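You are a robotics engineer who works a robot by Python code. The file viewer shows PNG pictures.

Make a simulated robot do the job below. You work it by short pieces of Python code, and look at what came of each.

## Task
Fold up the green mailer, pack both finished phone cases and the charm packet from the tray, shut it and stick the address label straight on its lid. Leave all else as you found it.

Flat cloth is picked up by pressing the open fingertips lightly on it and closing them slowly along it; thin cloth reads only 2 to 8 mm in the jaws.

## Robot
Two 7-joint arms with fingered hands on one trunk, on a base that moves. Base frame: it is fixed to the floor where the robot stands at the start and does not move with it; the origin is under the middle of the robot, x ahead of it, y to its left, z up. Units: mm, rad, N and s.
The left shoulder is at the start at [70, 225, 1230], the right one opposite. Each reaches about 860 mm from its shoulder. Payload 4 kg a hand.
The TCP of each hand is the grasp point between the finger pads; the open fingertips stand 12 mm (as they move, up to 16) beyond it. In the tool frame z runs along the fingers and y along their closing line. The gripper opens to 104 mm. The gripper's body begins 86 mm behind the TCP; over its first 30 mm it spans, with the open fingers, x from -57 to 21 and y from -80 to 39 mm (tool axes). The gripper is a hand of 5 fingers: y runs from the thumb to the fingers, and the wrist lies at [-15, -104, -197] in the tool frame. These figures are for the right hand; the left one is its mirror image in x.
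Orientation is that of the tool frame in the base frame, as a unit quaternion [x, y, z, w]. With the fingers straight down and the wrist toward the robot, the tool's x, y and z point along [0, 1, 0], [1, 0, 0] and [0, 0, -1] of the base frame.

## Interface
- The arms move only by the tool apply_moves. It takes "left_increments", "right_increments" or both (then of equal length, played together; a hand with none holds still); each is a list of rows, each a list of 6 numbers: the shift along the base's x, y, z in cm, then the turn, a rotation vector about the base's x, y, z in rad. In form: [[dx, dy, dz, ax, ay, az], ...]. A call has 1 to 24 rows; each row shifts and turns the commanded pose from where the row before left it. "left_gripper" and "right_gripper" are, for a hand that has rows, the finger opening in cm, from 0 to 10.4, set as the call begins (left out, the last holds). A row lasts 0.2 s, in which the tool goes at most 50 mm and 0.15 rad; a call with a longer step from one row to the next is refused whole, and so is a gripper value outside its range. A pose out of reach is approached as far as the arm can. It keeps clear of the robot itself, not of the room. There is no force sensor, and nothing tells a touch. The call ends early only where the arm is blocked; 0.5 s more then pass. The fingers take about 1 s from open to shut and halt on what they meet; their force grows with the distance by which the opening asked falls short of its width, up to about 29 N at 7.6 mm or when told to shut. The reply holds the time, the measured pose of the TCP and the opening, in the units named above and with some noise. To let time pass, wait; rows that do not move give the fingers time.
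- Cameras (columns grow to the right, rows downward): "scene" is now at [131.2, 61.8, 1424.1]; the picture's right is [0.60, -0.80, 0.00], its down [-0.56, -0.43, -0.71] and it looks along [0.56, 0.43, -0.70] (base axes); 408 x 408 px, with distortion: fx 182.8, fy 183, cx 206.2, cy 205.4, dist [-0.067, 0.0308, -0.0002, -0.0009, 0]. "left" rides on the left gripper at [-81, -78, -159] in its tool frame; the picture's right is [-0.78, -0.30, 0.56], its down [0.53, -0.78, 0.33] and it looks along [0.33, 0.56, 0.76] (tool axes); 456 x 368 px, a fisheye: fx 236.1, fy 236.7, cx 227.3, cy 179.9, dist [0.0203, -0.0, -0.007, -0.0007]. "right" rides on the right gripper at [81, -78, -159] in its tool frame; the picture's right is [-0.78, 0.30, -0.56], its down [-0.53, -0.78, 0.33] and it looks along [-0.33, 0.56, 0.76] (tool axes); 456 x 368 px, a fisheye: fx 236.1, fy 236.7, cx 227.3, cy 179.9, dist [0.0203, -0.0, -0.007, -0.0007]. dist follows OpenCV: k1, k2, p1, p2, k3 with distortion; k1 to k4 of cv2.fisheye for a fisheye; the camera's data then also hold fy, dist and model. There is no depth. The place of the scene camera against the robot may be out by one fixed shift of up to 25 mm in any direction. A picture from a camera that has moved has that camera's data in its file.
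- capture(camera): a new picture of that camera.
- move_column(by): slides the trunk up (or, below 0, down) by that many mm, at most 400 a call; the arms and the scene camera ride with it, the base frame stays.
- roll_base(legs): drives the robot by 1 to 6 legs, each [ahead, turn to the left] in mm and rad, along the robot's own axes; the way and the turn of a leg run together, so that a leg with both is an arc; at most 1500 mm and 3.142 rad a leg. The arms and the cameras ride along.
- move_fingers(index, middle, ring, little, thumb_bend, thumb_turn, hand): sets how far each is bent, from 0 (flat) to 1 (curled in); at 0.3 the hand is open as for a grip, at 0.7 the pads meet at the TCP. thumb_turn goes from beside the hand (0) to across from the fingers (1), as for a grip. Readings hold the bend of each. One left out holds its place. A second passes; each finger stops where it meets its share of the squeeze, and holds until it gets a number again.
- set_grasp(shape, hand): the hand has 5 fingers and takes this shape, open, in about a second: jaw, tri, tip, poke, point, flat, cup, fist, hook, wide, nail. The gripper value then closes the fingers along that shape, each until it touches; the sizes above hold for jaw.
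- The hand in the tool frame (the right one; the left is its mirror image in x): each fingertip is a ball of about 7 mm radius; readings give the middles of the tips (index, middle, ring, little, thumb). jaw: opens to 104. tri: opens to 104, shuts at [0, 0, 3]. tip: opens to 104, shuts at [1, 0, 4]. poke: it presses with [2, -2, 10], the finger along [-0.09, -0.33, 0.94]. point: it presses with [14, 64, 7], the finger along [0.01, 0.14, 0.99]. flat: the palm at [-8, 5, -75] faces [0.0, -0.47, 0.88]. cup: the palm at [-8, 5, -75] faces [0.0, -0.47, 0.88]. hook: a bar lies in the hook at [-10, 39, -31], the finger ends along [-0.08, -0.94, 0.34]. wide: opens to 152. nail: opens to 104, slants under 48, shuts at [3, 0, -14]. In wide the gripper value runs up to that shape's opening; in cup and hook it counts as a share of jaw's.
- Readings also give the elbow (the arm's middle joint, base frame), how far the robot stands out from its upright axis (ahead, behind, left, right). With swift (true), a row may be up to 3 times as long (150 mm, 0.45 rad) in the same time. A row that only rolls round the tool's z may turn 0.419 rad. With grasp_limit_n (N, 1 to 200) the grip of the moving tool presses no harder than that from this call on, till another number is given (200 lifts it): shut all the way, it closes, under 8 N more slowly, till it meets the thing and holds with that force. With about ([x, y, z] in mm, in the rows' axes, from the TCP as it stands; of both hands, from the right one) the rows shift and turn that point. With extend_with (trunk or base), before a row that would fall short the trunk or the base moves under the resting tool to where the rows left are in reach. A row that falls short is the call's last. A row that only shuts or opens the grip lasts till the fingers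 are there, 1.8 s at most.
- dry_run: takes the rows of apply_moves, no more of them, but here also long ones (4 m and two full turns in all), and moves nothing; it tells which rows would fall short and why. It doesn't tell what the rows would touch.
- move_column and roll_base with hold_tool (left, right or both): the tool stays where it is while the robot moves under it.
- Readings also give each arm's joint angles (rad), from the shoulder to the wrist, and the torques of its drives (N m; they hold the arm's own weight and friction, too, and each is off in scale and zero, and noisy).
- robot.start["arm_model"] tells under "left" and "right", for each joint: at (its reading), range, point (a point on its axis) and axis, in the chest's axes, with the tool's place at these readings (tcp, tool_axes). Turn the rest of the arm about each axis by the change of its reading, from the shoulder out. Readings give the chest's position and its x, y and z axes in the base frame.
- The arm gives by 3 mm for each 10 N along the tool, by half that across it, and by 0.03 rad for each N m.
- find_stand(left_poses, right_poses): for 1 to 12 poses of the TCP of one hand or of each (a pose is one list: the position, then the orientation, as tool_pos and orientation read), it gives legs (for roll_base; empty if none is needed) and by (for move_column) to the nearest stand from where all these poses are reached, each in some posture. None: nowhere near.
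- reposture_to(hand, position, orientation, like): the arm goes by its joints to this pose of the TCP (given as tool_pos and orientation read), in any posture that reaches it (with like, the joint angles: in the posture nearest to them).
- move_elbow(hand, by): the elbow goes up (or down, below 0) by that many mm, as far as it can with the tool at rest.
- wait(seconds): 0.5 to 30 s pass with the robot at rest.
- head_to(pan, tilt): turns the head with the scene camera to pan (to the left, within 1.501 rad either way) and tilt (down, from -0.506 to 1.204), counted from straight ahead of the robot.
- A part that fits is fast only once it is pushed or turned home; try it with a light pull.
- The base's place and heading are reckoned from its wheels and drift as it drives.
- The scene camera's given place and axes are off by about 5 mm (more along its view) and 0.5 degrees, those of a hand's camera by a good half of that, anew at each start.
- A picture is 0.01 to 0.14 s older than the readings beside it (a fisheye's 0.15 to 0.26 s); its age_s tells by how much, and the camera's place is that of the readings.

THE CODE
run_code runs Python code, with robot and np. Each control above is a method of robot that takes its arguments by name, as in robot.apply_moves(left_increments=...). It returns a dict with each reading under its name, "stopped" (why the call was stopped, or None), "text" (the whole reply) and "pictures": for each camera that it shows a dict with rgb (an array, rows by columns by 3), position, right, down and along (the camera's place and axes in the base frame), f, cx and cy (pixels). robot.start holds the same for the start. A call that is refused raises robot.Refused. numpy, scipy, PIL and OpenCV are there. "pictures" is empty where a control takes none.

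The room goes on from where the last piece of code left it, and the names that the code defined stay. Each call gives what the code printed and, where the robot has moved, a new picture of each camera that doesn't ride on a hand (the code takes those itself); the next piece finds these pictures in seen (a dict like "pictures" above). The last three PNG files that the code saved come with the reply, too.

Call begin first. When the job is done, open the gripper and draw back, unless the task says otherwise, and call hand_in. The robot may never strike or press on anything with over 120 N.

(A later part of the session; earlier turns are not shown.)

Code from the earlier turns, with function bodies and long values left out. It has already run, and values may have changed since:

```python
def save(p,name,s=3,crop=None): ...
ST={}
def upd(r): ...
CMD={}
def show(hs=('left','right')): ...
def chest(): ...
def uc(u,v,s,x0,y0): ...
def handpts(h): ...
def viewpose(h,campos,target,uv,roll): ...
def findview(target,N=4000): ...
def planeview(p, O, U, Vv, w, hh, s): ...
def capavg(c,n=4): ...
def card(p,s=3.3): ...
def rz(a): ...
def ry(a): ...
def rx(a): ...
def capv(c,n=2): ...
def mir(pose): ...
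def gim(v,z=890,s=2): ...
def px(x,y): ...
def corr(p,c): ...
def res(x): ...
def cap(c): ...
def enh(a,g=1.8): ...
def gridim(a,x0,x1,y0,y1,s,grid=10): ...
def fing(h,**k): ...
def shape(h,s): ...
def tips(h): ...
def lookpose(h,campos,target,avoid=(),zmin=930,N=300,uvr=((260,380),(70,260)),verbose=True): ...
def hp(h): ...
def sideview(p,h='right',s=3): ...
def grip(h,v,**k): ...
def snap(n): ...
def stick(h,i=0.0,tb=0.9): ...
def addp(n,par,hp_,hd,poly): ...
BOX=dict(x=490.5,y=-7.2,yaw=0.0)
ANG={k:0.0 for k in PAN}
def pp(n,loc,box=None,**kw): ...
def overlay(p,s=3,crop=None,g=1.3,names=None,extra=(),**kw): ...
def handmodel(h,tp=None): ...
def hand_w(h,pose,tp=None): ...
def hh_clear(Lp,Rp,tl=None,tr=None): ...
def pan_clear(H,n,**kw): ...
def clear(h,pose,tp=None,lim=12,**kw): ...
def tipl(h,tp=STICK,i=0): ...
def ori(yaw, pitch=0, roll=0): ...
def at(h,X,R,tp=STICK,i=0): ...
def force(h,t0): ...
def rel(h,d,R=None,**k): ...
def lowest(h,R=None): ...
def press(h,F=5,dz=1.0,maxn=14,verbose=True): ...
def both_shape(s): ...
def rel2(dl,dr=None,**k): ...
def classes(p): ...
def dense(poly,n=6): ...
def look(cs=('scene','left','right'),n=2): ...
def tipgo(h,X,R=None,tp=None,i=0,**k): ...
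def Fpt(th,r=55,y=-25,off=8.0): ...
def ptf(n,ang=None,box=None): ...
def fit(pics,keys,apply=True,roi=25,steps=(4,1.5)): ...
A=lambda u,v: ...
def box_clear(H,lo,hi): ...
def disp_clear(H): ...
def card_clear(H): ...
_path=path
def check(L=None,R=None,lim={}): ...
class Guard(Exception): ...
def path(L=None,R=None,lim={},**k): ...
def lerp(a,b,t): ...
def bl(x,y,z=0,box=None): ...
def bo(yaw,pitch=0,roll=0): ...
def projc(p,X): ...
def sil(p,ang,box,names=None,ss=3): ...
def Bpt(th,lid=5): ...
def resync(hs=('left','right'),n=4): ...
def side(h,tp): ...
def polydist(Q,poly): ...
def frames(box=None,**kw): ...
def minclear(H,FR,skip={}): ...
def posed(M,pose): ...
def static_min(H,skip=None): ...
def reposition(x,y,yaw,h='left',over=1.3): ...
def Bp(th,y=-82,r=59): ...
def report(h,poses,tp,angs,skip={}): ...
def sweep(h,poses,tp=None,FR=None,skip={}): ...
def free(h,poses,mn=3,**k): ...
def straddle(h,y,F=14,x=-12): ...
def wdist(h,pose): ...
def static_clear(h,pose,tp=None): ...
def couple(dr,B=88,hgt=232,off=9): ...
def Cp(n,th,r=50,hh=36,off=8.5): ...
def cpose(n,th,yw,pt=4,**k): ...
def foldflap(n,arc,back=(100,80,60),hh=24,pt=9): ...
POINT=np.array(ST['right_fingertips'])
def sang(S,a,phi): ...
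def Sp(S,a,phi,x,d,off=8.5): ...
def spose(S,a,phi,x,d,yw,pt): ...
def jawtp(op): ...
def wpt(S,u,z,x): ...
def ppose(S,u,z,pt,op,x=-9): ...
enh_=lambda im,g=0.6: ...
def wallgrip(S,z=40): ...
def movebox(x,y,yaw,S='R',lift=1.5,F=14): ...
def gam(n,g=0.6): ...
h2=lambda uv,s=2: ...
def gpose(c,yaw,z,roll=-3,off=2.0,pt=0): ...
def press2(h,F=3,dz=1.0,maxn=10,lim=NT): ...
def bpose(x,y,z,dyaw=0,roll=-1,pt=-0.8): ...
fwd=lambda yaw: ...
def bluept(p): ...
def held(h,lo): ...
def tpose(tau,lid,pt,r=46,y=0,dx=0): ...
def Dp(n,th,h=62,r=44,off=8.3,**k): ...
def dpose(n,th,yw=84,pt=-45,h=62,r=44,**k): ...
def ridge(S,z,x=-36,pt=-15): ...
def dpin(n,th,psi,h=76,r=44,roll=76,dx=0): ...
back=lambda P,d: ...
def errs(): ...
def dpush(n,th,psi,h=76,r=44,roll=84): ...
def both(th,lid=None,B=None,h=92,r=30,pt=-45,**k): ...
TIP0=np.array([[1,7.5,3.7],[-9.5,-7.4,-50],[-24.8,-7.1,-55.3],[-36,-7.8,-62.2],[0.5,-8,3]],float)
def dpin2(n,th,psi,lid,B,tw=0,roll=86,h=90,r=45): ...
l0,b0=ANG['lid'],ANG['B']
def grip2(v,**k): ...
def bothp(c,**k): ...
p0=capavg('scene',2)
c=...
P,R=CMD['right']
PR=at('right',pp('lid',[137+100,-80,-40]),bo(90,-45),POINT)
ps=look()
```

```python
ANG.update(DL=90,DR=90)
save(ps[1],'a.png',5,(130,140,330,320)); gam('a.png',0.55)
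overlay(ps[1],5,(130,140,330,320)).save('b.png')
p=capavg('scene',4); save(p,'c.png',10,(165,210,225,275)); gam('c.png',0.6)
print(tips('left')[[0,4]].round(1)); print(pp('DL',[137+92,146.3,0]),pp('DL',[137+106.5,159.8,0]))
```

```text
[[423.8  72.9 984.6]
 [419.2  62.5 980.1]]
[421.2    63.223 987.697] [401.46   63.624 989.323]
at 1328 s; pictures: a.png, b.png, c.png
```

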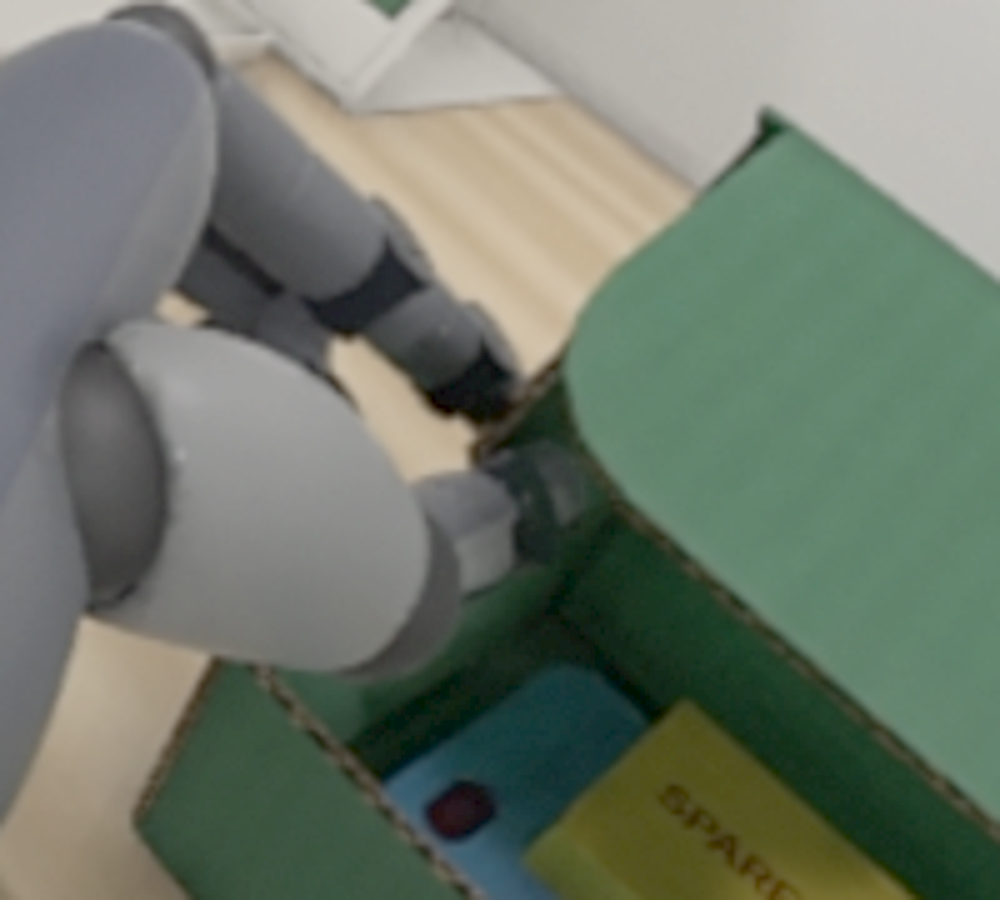

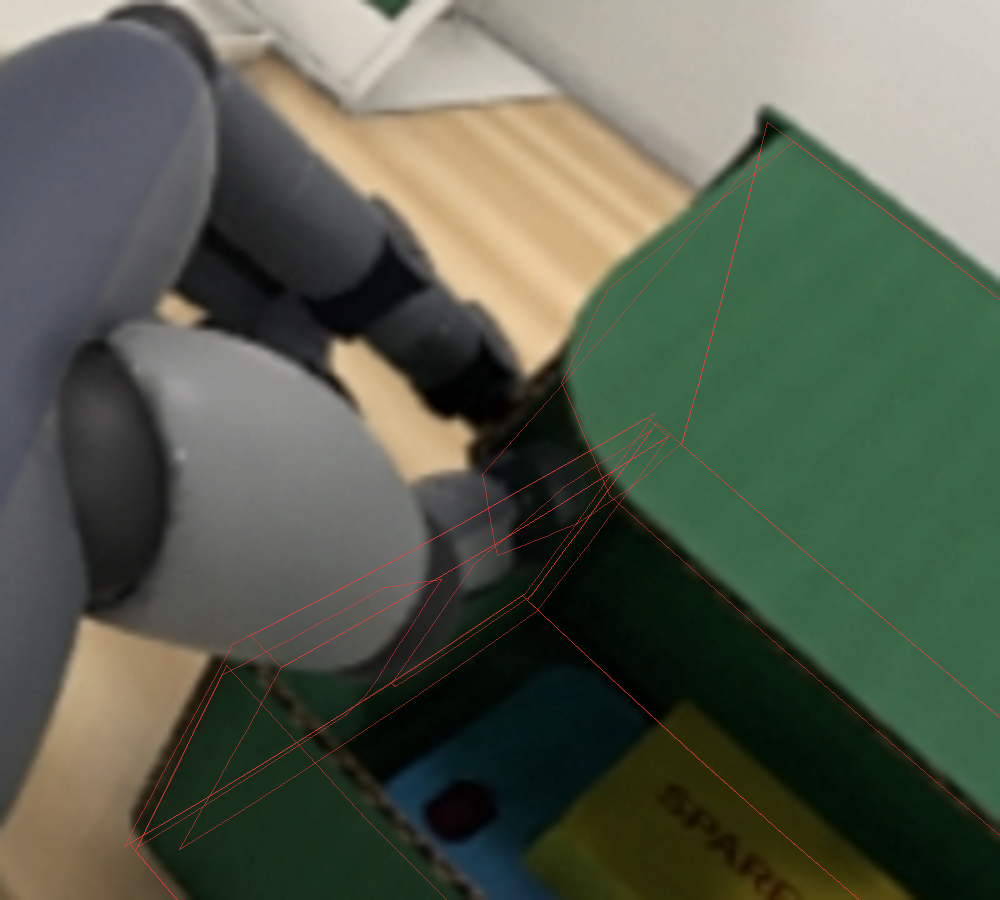

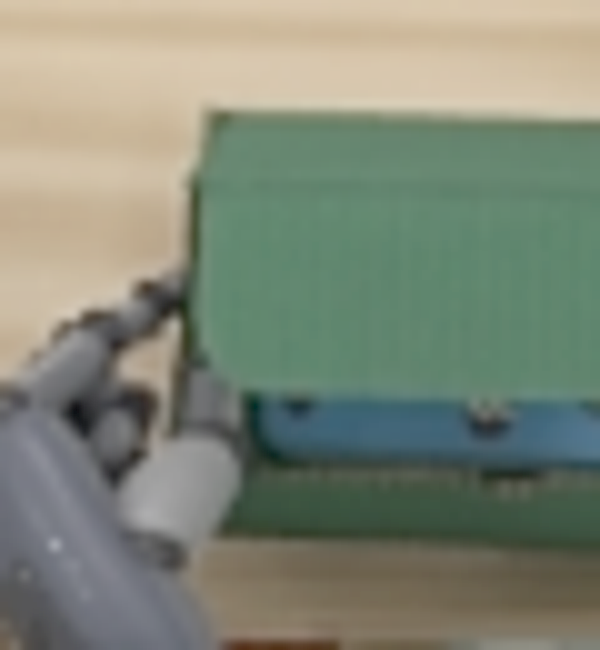

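```python
grip('right',0); upd(robot.wait(seconds=0.5))
def onlid(off,hh=100,y=-78,**k): return at('right',pp('lid',[137+hh,y,-off],**k),bo(90,-28),TIP0,4)
free('right',[(onlid(35)[0]+[0,-40,0],onlid(35)[1]),onlid(30),onlid(14)],step=20)
path(R=[onlid(8.5)],step=4)
grip('left',2.6,grasp_limit_n=200); upd(robot.wait(seconds=0.6))
P,R=CMD['left']
path(L=[(P+[-38,2,0],R),(P+[-40,50,2],bo(45,-15,-66)),(P+[-10,120,15],bo(-5,-20,-50))],step=14,astep=0.08)
path(L=[(bl(20,215,115),bo(-90,-45))],step=25)
ps=look()
fit(ps,['x','y','yaw','lid','T','B'],roi=21)
overlay(ps[0],4,(120,150,300,300)).save('a.png'); save(ps[1],'b.png',2); gam('b.png',0.7); overlay(ps[1],2).save('c.png'); show()
```

```text
fit 2846 -> 1773 {'x': 443.6, 'y': -38.6, 'yaw': -0.05, 'lid': 38.2, 'T': 74.9, 'B': 91.7}
left pos [467.9 174.4 997.7] err [-1.8 -1.6 -0.6] rerr [ 0.     0.001 -0.005] open 26.5 q [0.325, 0.571, -0.244, 1.316, -1.094, 1.532, 1.555] elb [ 179.  394. 1085.]
right pos [ 451.4 -110.7 1034.4] err [-0.9  0.4 -1.6] rerr [-0.001  0.004  0.002] open 0.0 q [1.075, 0.997, -1.492, 1.761, -0.688, 0.721, 1.649] elb [ 242. -495. 1255.]
at 1347 s; pictures: scene, a.png, b.png, c.png
```

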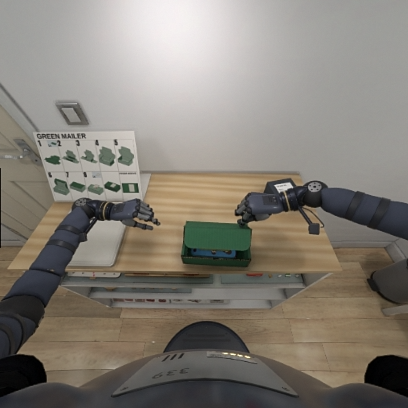

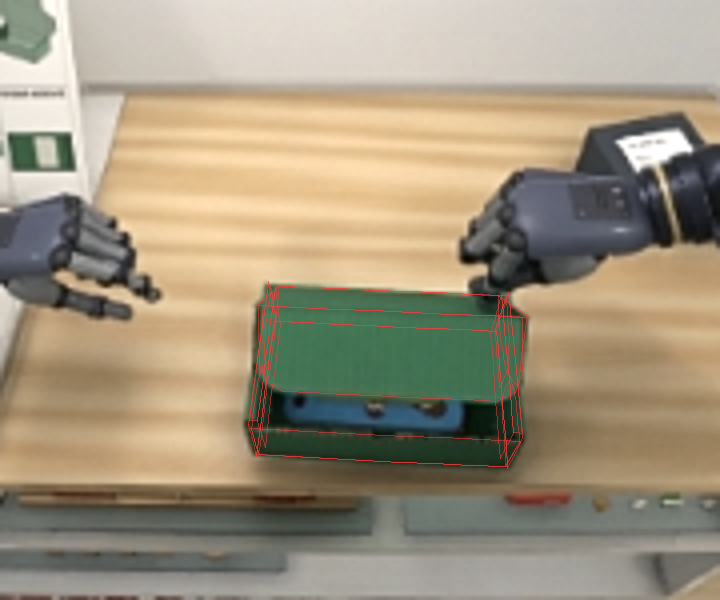

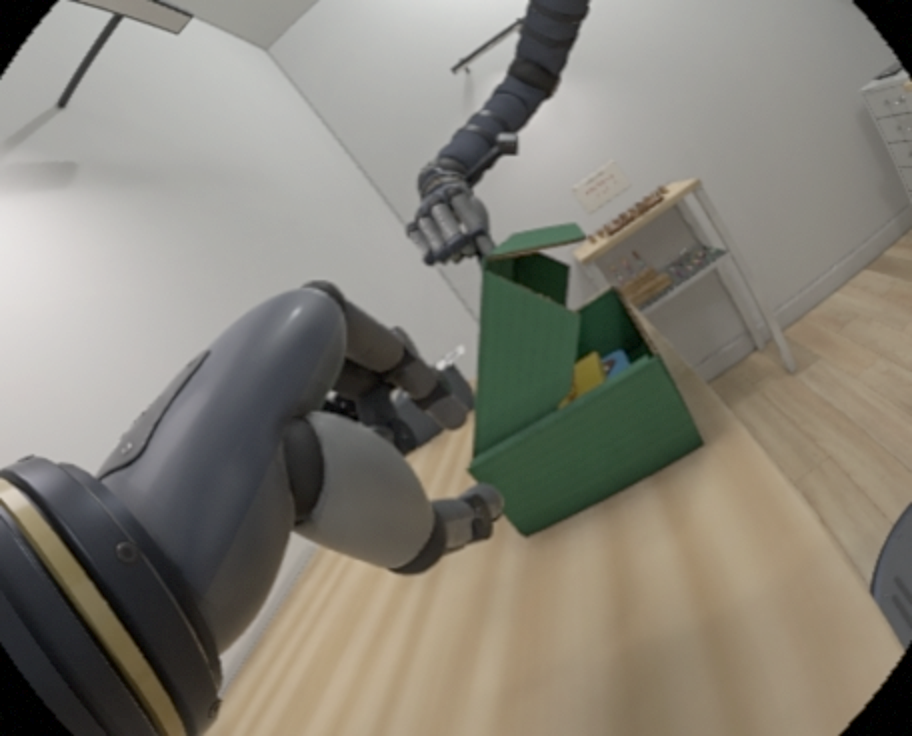

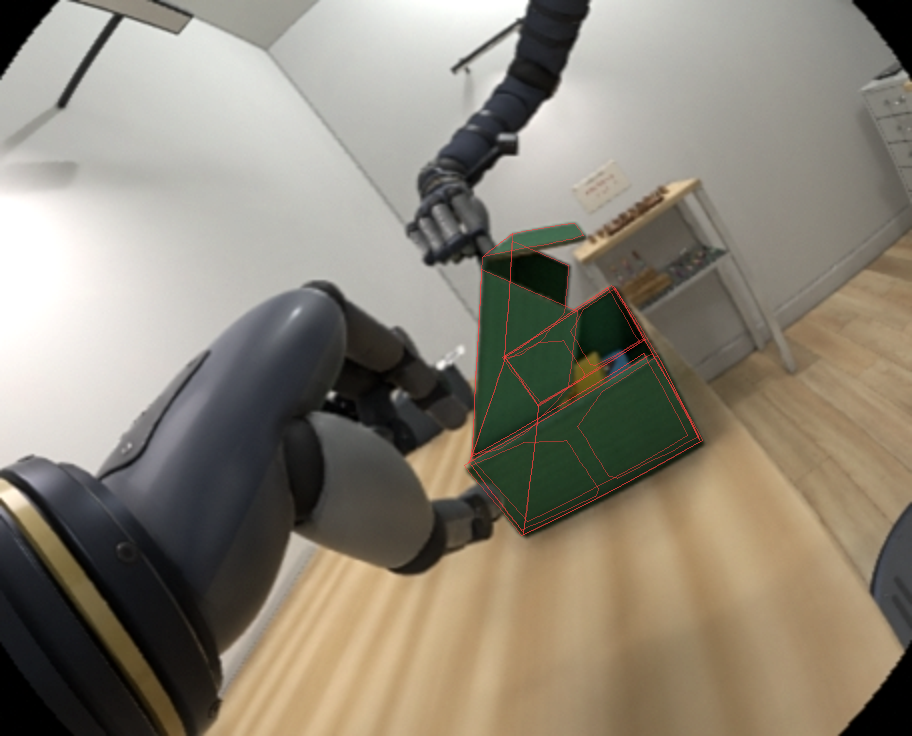

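```python
ANG.update(lid=ANG['lid']+ANG['B']-90,B=90)
shape('left','jaw'); shape('left','tri'); grip('left',4.7); upd(robot.wait(seconds=0.8)); tp=np.array(ST['left_fingertips']); print(tp[[0,1,4]])
FM=(tp[0]+tp[1])/2; TH=tp[4].copy(); FM[0]=0; TH[0]=0; DD=np.linalg.norm(FM-TH)
from scipy.optimize import brentq
def cl(a,tau,hf=108,offf=8.3,offt=8.3,y=12):
    Fp=pp('lid',[137+hf,y,-offf],lid=a,B=90)
    g=lambda r:np.linalg.norm(pp('T',[271+r,y,-offt],lid=a,B=90,T=tau)-Fp)-DD
    r=brentq(g,0,90); Tp=pp('T',[271+r,y,-offt],lid=a,B=90,T=tau)
    d=rz(-BOX['yaw']).apply(Fp-Tp); pt=-np.degrees(np.arctan2(d[2],d[0]))-np.degrees(np.arctan2(FM[2]-TH[2],FM[1]-TH[1]))
    R=bo(0,pt); return (Fp-R.apply(FM),R),r,pt
for a,tau in [(40,70),(60,70),(60,90),(60,108),(68,108)]:
    P,r,pt=cl(a,tau); FR=frames(lid=a,B=90,T=max(tau,75)); H=posed(handmodel('left'),P); c=minclear(H,FR,skip={'lid':[9,24],'T':[len(H)-1]}); FR.pop('lid');FR.pop('T')
    tip=rz(-BOX['yaw']).apply(pp('T',[332.5,0,0],lid=a,B=90,T=tau)-bl(0,0,0))
    print(a,tau,round(r,1),round(pt,1),'tip',tip.round(1),c,minclear(H,FR),round(wdist('left',P)),round(hh_clear(P,CMD['right'])))
```

```text
[[ -9.   30.1   4.3]
 [  9.6  29.9   3.6]
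 [  0.4 -31.3   2.8]]
40 70 36.8 8.1 tip [-74.9   0.  148.3] (np.float64(3.1790174761939847), 'T', 72) (np.float64(53.97326254878057), 'DL', 50) 369 51
60 70 36.8 -11.9 tip [-94.2   0.   94.2] (np.float64(3.179017476193903), 'T', 72) (np.float64(42.61542742794115), 'F', 72) 332 65
60 90 42.5 -27.1 tip [-77.8   0.   80.4] (np.float64(7.771561172376096e-15), 'T', 72) (np.float64(26.745779050703764), 'F', 72) 341 71
60 108 50.1 -43.6 tip [-59.8   0.   73.5] (np.float64(-4.0190073491430667e-14), 'T', 72) (np.float64(13.206245666072977), 'F', 72) 376 72
68 108 50.1 -51.6 tip [-59.5   0.   55.5] (np.float64(-2.60012613726743), 'F', 72) (np.float64(-2.60012613726743), 'F', 72) 408 81
at 1355 s; pictures: scene
```

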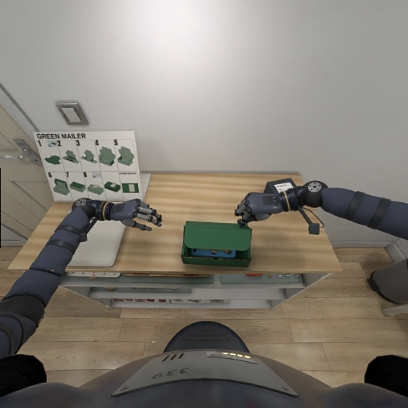

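```python
CK=dict(hf=104,y=2)
a0=ANG['lid']
P0=cl(a0,66,offf=13,offt=9,**CK)[0]
wl=[(CMD['left'][0]+[-10,0,50],None),(P0[0]+[5,90,55],lerp(CMD['left'],P0,0.6)[1]),(P0[0]+[3,0,45],P0[1]),P0]
print(sweep('left',wl),check(L=wl)); r=_path(L=wl,dry=True,step=60,astep=0.2)
assert 'every row is in reach' in r['text']
free('left',wl[:3],step=25); free('left',wl[3:],step=10,mn=1)
path(L=[cl(a0+2,70,**CK)[0]],step=3)
rel('right',[8,-10,15],step=10)
OBS=(bl(15,-215,105),bo(90,-42))
free('right',[(CMD['right'][0]+[10,-90,5],None),OBS],step=25,rg=2.0)
p0=capavg('right',2); overlay(p0,2,lid=a0+2).save('a.png')
for a in (48,54,60):
    path(L=[cl(a,72,**CK)[0]],step=4,astep=0.05); print(a,errs()[0])
ANG['lid']=60
ps=look(); fit([ps[0],ps[2]],['x','y','yaw','lid','T','B'],roi=21,apply=False)
overlay(ps[0],4,(120,150,300,300)).save('b.png'); overlay(ps[2],2).save('c.png'); show()
```

```text
(np.float64(4.5), 'lid', 9, 3, 6, 6) {}
every row is in reach
left fingertips at the last pose, as now bent (base frame): [[519.0, 457.0, 1038.0], [516.0, 475.0, 1038.0], [492.0, 488.0, 1104.0], [490.0, 500.0, 1110.0], [459.0, 457.0, 1053.0]]
48 [-1.2 -2.5 -0.5]
54 [-1.7 -1.9 -0.5]
60 [-2.7 -2.3 -0.6]
fit 655 -> 81 {'x': 440.3, 'y': -38.8, 'yaw': -0.068, 'lid': 56.7, 'T': 77.4, 'B': 92.3}
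left pos [ 393.5  -36.2 1007.7] err [-3.  -2.  -0.6] rerr [ 0.001  0.001 -0.01 ] open 46.3 q [1.48, 0.115, -2.063, 2.152, 0.513, -1.648, 2.171] elb [ 399.  242. 1304.]
right pos [ 446.3 -253.3  989.4] err [-1.5  0.8  1.1] rerr [-0.001  0.     0.   ] open 21.2 q [0.785, 1.1, -1.335, 1.339, -0.26, 1.206, 1.072] elb [ 189. -513. 1229.]
at 1375 s; pictures: scene, a.png, b.png, c.png
```

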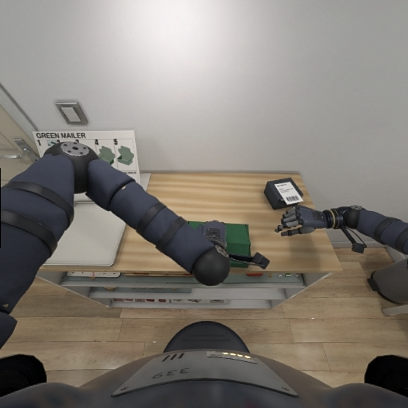

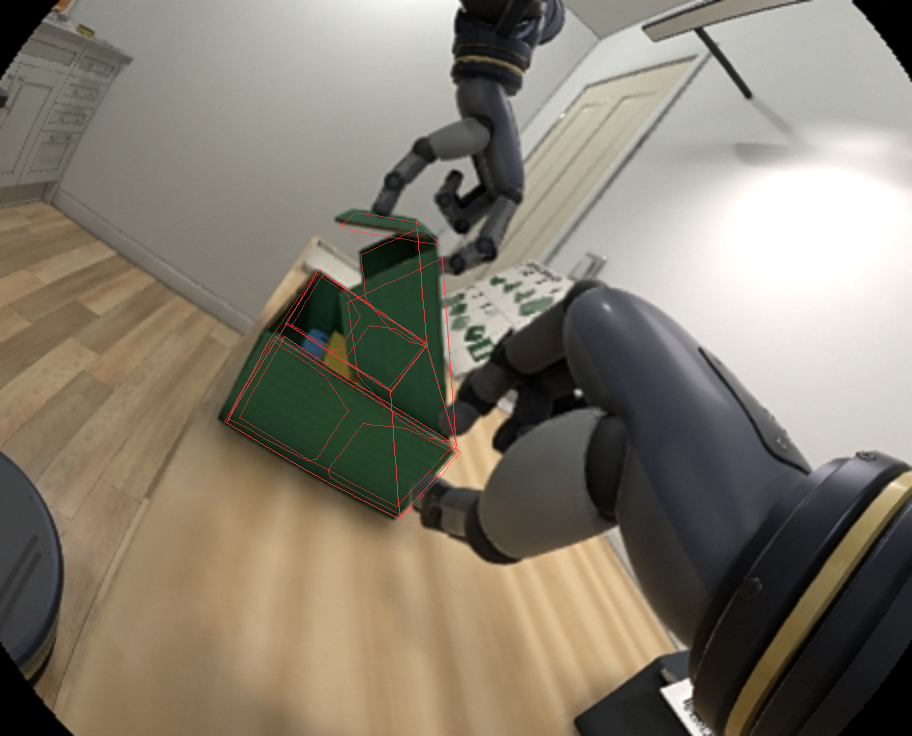

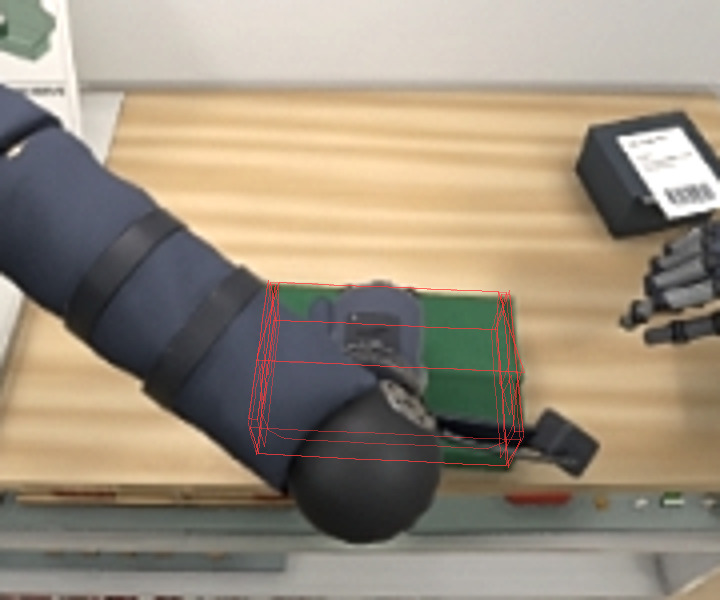

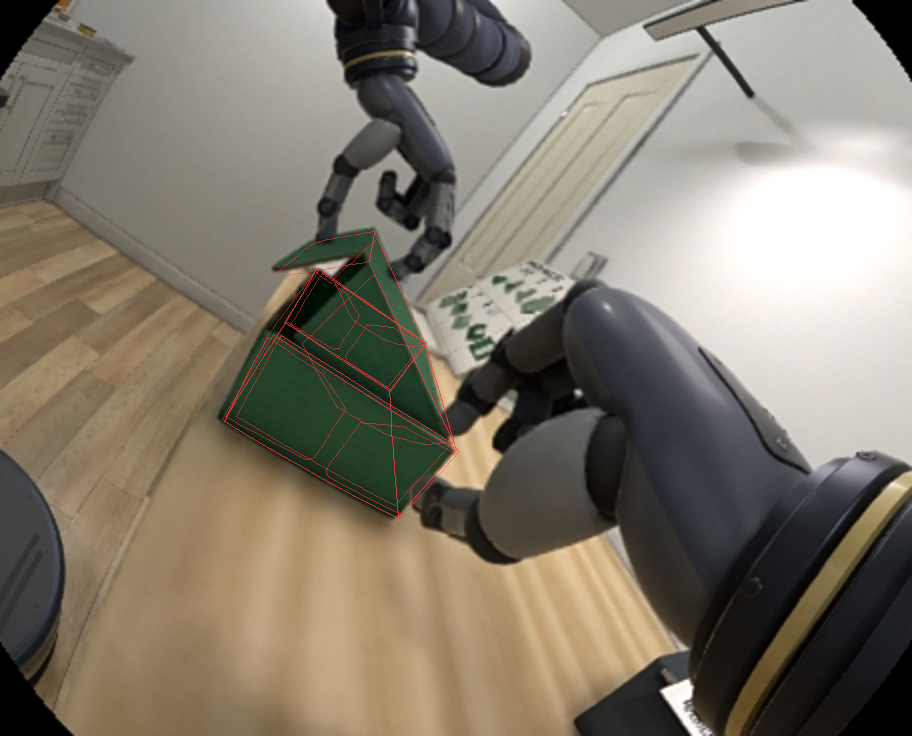

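```python
BOX.update(x=441.5,y=-38.8,yaw=-0.064)
W2=[cl(59,t,**CK)[0] for t in (80,90,100,108)]
r=_path(L=W2+[cl(68,108,**CK)[0]],dry=True,step=60,astep=0.2); assert 'every row is in reach' in r['text']
for w in W2:
    path(L=[w],step=4,astep=0.05); print(errs()[0])
ANG.update(lid=59,T=106)
ps=look(); fit([ps[0],ps[2]],['x','lid','T','B'],roi=21,apply=False)
overlay(ps[1],2).save('a.png'); save(ps[2],'b.png',6,(95,100,245,235)); gam('b.png',0.7); overlay(ps[2],6,(95,100,245,235)).save('c.png'); show()
```

```text
every row is in reach
left fingertips at the last pose, as now bent (base frame): [[481.0, 451.0, 997.0], [478.0, 468.0, 997.0], [408.0, 475.0, 1009.0], [401.0, 486.0, 1013.0], [438.0, 454.0, 951.0]]
[-0.3 -0.7 -0.6]
[-2.1  0.6 -0.5]
[-2.1 -1.1 -0.9]
[-2.4  0.8 -1.2]
fit 1679 -> 237 {'x': 455.1, 'lid': 59.4, 'T': 91.8, 'B': 92.6}
left pos [397.7 -33.5 994.1] err [-2.1  0.6 -1.2] rerr [ 0.007  0.001 -0.007] open 46.5 q [1.068, 0.126, -2.15, 2.049, -0.337, -1.998, 1.984] elb [ 357.  246. 1176.]
right pos [ 447.  -252.7  987.9] err [-0.8  1.3 -0.4] rerr [-0.001  0.     0.   ] open 21.2 q [0.78, 1.093, -1.335, 1.328, -0.258, 1.208, 1.065] elb [ 194. -513. 1232.]
at 1381 s; pictures: scene, a.png, b.png, c.png
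```

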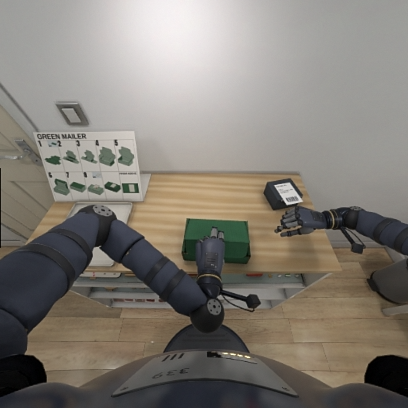

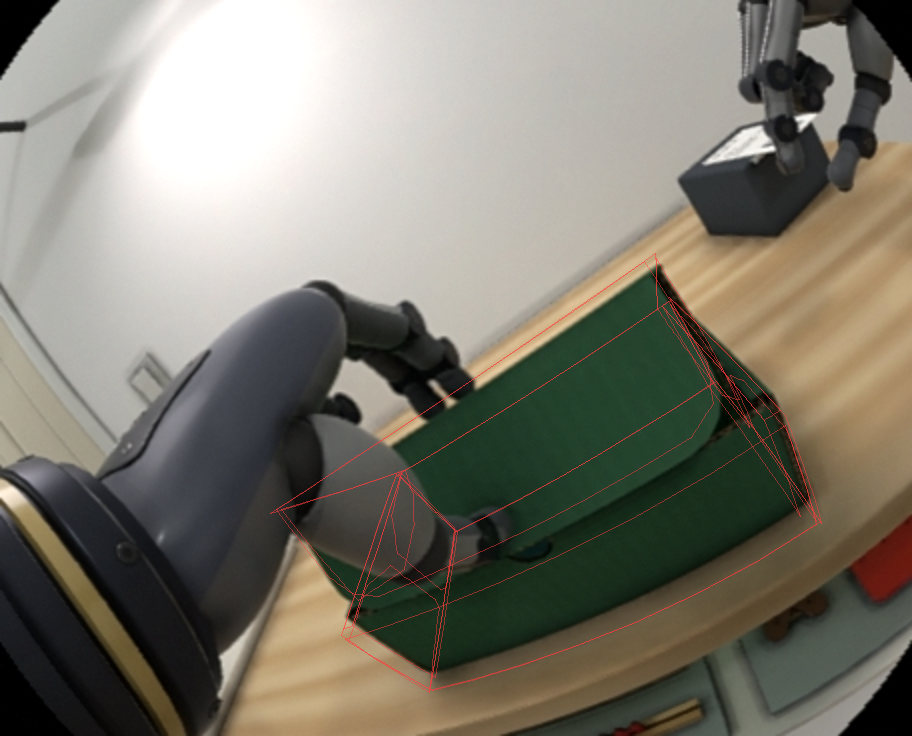

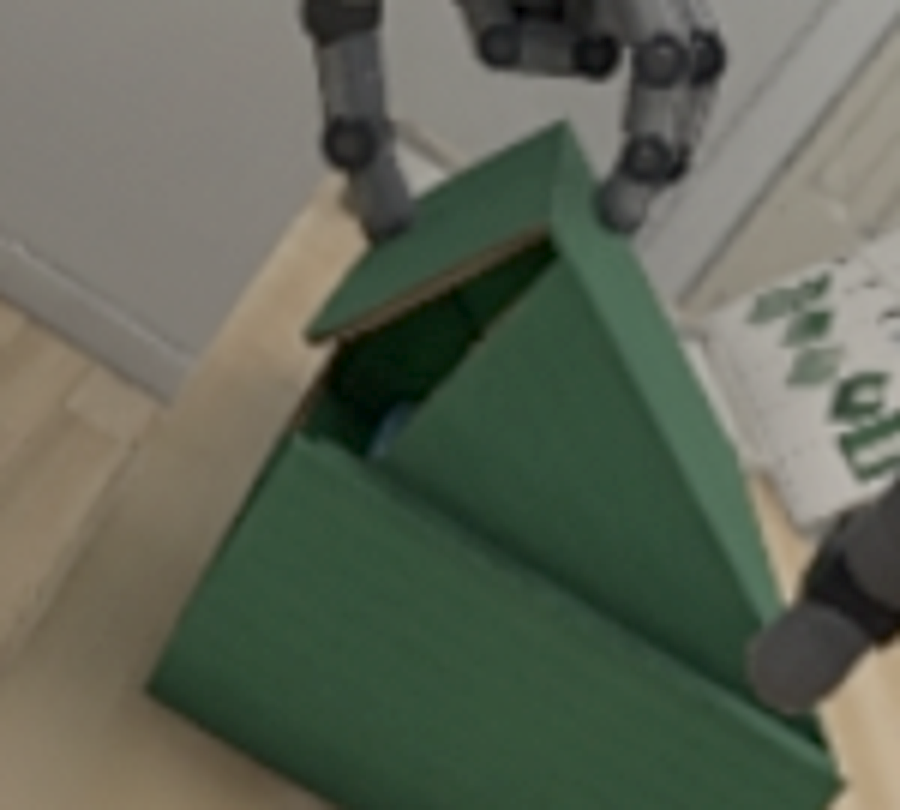

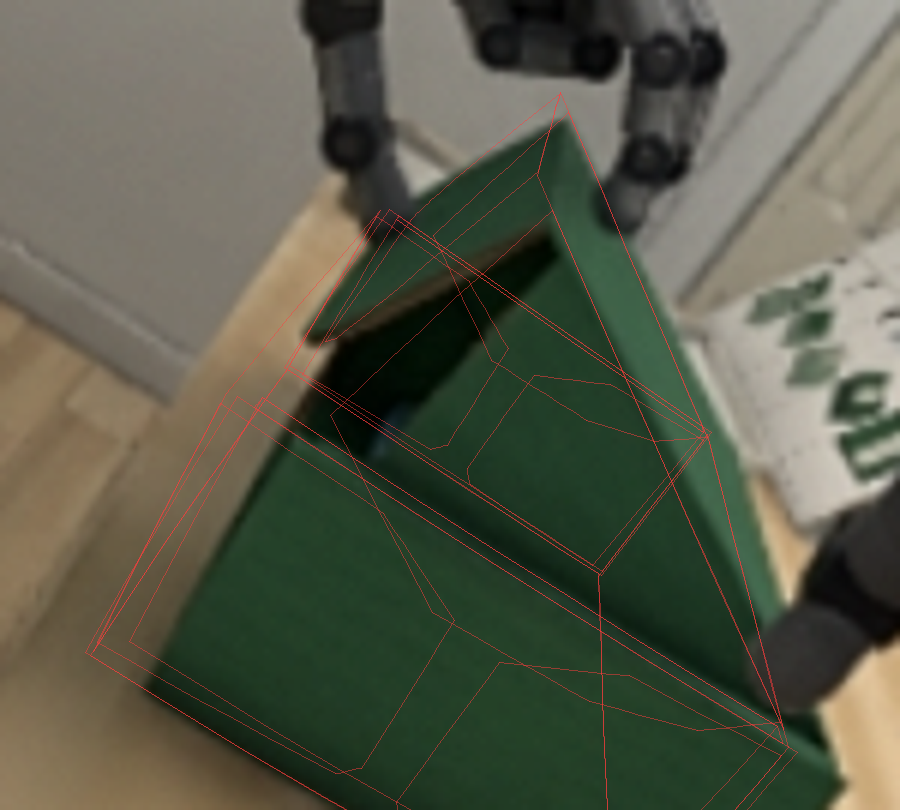

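```python
fit([ps[0],ps[2]],['x','lid','T','B'],roi=21); fit(ps,['x','y','yaw','lid','T','B'],roi=15)
grip('right',0)
def stop(dx,z=28,y=-18,yw=82,pt=-22,ro=20): return at('right',bl(77.6+dx,y,z),bo(yw,pt,ro),TIP0,0)
print(clear('right',stop(0),TIP0,lim=25),round(wdist('right',stop(0))),round(hh_clear(stop(0) if False else CMD['left'],stop(0))))
wr=[(CMD['right'][0]+[70,20,25],bo(88,-32,8)),stop(22,85,-90),stop(14,40),stop(8)]
print(sweep('right',wr),check(R=wr)); r=_path(R=wr,dry=True,step=60,astep=0.2)
```

```text
fit 1679 -> 237 {'x': 455.1, 'lid': 59.4, 'T': 91.8, 'B': 92.6}
fit 529 -> 404 {'x': 455.5, 'y': -39.8, 'yaw': -0.06, 'lid': 59.5, 'T': 91.1, 'B': 92.7}
{'base': (17.0, 73), 'B': (0.4, 73), 'lid': (9.1, 67), 'GR': (23.8, 66), 'IR': (23.8, 66), 'DR': (22.8, 66), 'table': (18.2, 73)} 596 114
(np.float64(8.1), 'B', 9, 3, 2, 2) {}
every row is in reach
right fingertips at the last pose, as now bent (base frame): [[604.0, 458.0, 910.0], [633.0, 433.0, 949.0], [651.0, 430.0, 950.0], [663.0, 428.0, 952.0], [607.0, 450.0, 906.0]]
at 1383 s; pictures: scene
```

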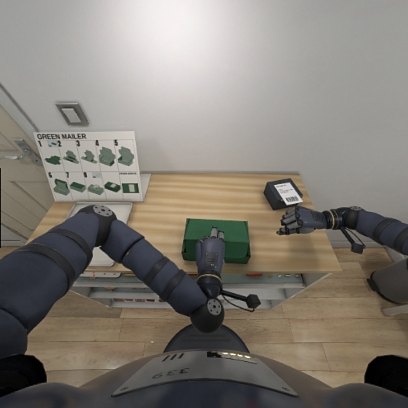

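```python
free('right',wr,step=22); path(R=[stop(-0.5)],step=3)
def cl(a,tau,hf=104,offf=8.3,offt=8.3,y=2,B=92.6):
    l=a+90-B
    Fp=pp('lid',[137+hf,y,-offf],lid=l,B=B)
    g=lambda r:np.linalg.norm(pp('T',[271+r,y,-offt],lid=l,B=B,T=tau)-Fp)-DD
    r=brentq(g,0,90); Tp=pp('T',[271+r,y,-offt],lid=l,B=B,T=tau)
    d=rz(-BOX['yaw']).apply(Fp-Tp); pt=-np.degrees(np.arctan2(d[2],d[0]))-np.degrees(np.arctan2(FM[2]-TH[2],FM[1]-TH[1]))
    R=bo(0,pt); return (Fp-R.apply(FM),R),r,pt
print([(cl(59,t)[0][0].round(),round(cl(59,t)[2])) for t in (95,102,110)],CMD['left'][0])
for t in (95,103,110):
    path(L=[cl(59,t)[0]],step=3,astep=0.04); print(errs())
ANG.update(lid=56.4,B=92.6,T=107)
ps=look()
overlay(ps[0],4,(120,150,300,300)).save('a.png'); save(ps[1],'b.png',3,(130,110,440,360)); gam('b.png',0.65); overlay(ps[2],2).save('c.png'); show()
```

```text
[(array([ 408.,  -35., 1001.]), -26), (array([409., -35., 998.]), -32), (array([411., -35., 994.]), -40)] [399.795 -34.123 995.28 ]
[array([-1.4, -1.3, -0.3]), array([-1.4,  1.5, -1.1])]
[array([-2.1,  0.6,  0.4]), array([-1.3,  1.4, -1. ])]
[array([-2.7,  1.1,  0.1]), array([-1.4,  1.4, -0.9])]
left pos [408.7 -34.1 994.4] err [-2.6  1.1  0.1] rerr [ 0.003  0.    -0.01 ] open 47.5 q [0.862, 0.237, -1.953, 2.023, -0.59, -1.871, 1.756] elb [ 312.  282. 1126.]
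right pos [530.5 -69.4 910.4] err [-1.4  1.4 -1. ] rerr [ 0.     0.001 -0.001] open 0.0 q [1.018, 0.469, -1.541, 0.906, -0.588, 1.04, 1.649] elb [ 329. -360. 1183.]
at 1392 s; pictures: scene, a.png, b.png, c.png
```

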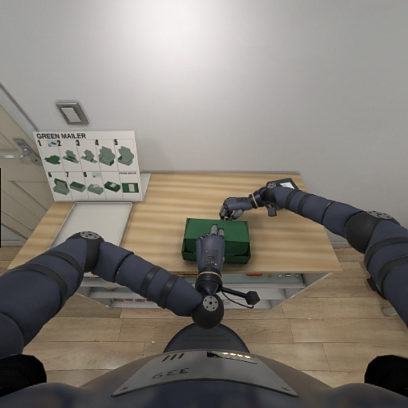

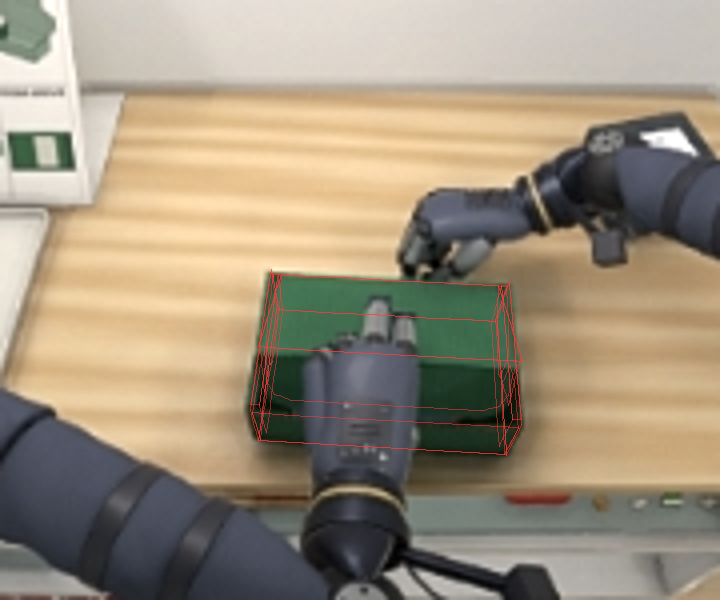

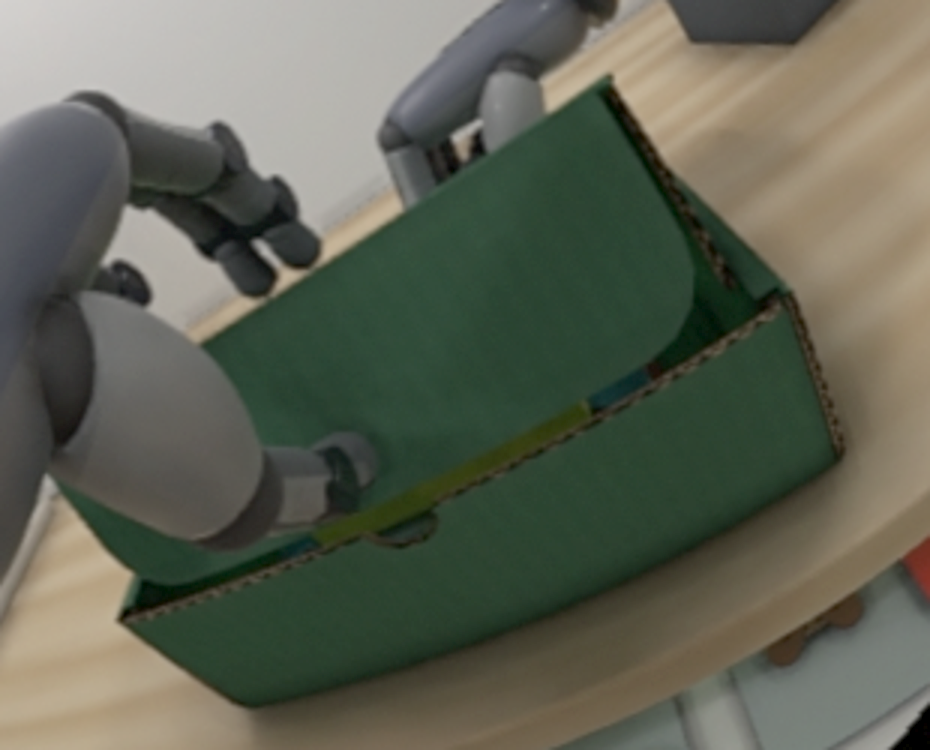

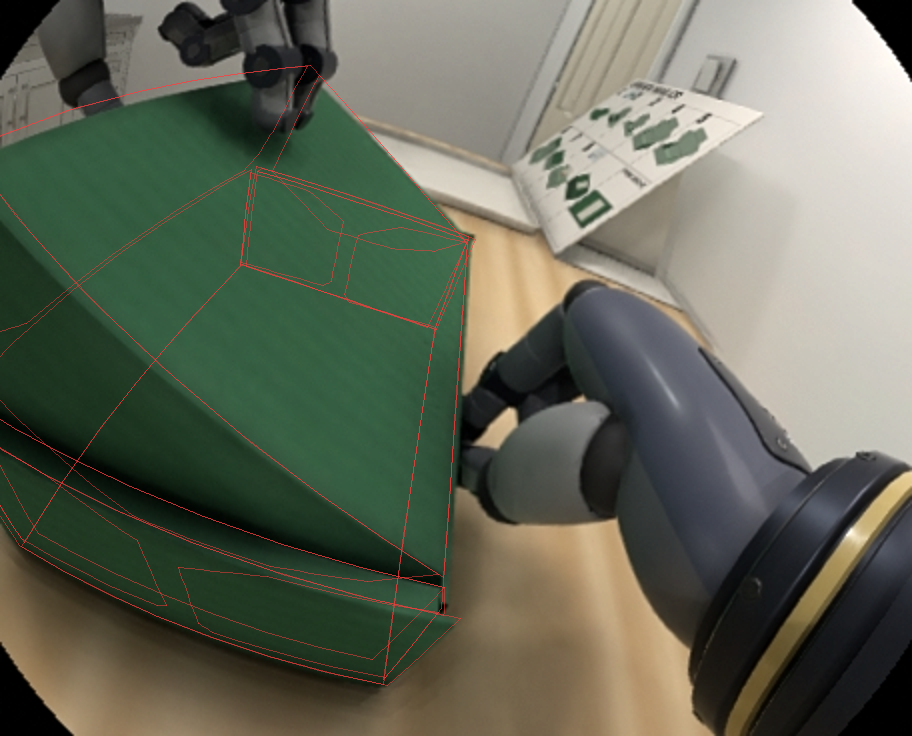

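```python
path(L=[cl(59,113)[0]],step=3,astep=0.04); p0=capavg('left',2)
for a in (62,65,67):
    path(L=[cl(a,113)[0]],step=3,astep=0.04); print(a,errs())
ANG.update(lid=65,T=107)
ps=look()
save(p0,'a.png',3,(130,110,440,360)); gam('a.png',0.65); save(ps[1],'b.png',3,(130,110,440,360)); gam('b.png',0.65); save(ps[0],'c.png',8,(170,200,270,280)); gam('c.png',0.65); show()
```

```text
62 [array([-2.4,  0.4, -0.8]), array([-1.5,  1.5, -1.2])]
65 [array([-2.3,  0.2, -0.7]), array([-1.5,  1.5, -1.1])]
67 [array([-1.2,  0.6, -0.2]), array([-1.5,  1.5, -1.1])]
left pos [406.3 -34.5 977.2] err [-1.   0.4 -0. ] rerr [ 0.004 -0.001 -0.009] open 47.7 q [0.599, 0.279, -1.841, 1.861, -1.018, -1.726, 1.7] elb [ 249.  295. 1072.]
right pos [530.5 -69.2 910.3] err [-1.5  1.5 -1.1] rerr [ 0.002 -0.001  0.   ] open 0.0 q [1.016, 0.466, -1.539, 0.901, -0.588, 1.044, 1.644] elb [ 328. -358. 1184.]
at 1396 s; pictures: scene, a.png, b.png, c.png
```

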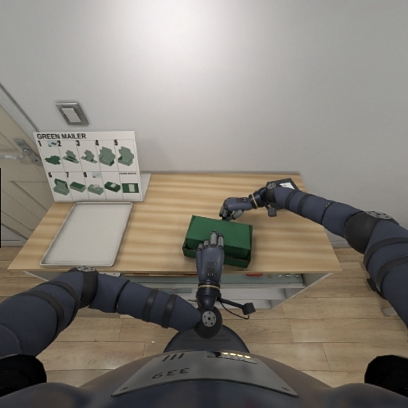

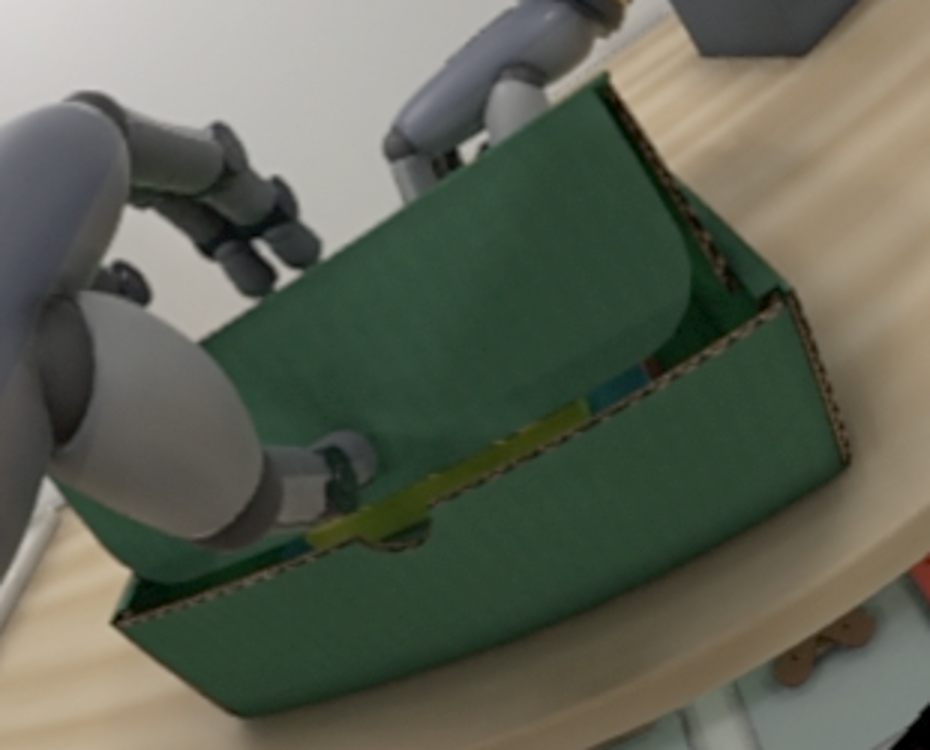

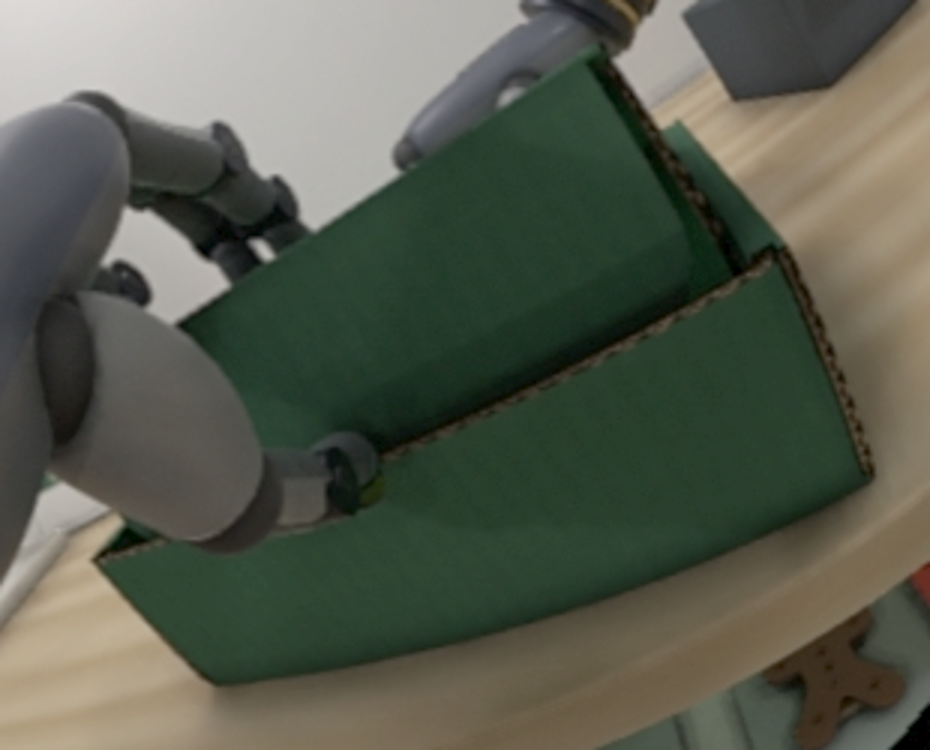

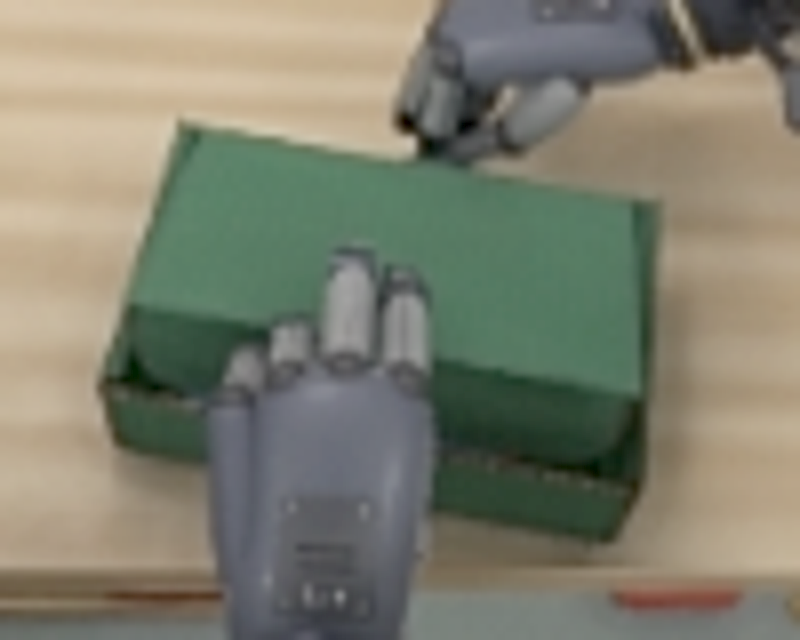

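```python
BOX['yaw']=-0.17
fit(ps,['x','y','yaw'],roi=41,steps=(6,2)); fit(ps,['x','y','yaw','lid','B'],roi=15)
Fm=tips('left')[:2].mean(0); Rl_,tl_=ptf('lid'); loc=(Fm-tl_)@Rl_; print('finger on lid',loc-[137,0,0])
overlay(ps[0],4,(120,150,300,300)).save('a.png'); overlay(ps[1],2).save('b.png'); overlay(ps[2],2).save('c.png')
```

```text
fit 6147 -> 1702 {'x': 455.4, 'y': -49.1, 'yaw': -0.189}
fit 1530 -> 705 {'x': 454.3, 'y': -48.9, 'yaw': -0.194, 'lid': 65.1, 'B': 91.1}
finger on lid [106.896   7.55   -6.385]
at 1396 s; pictures: a.png, b.png, c.png
```

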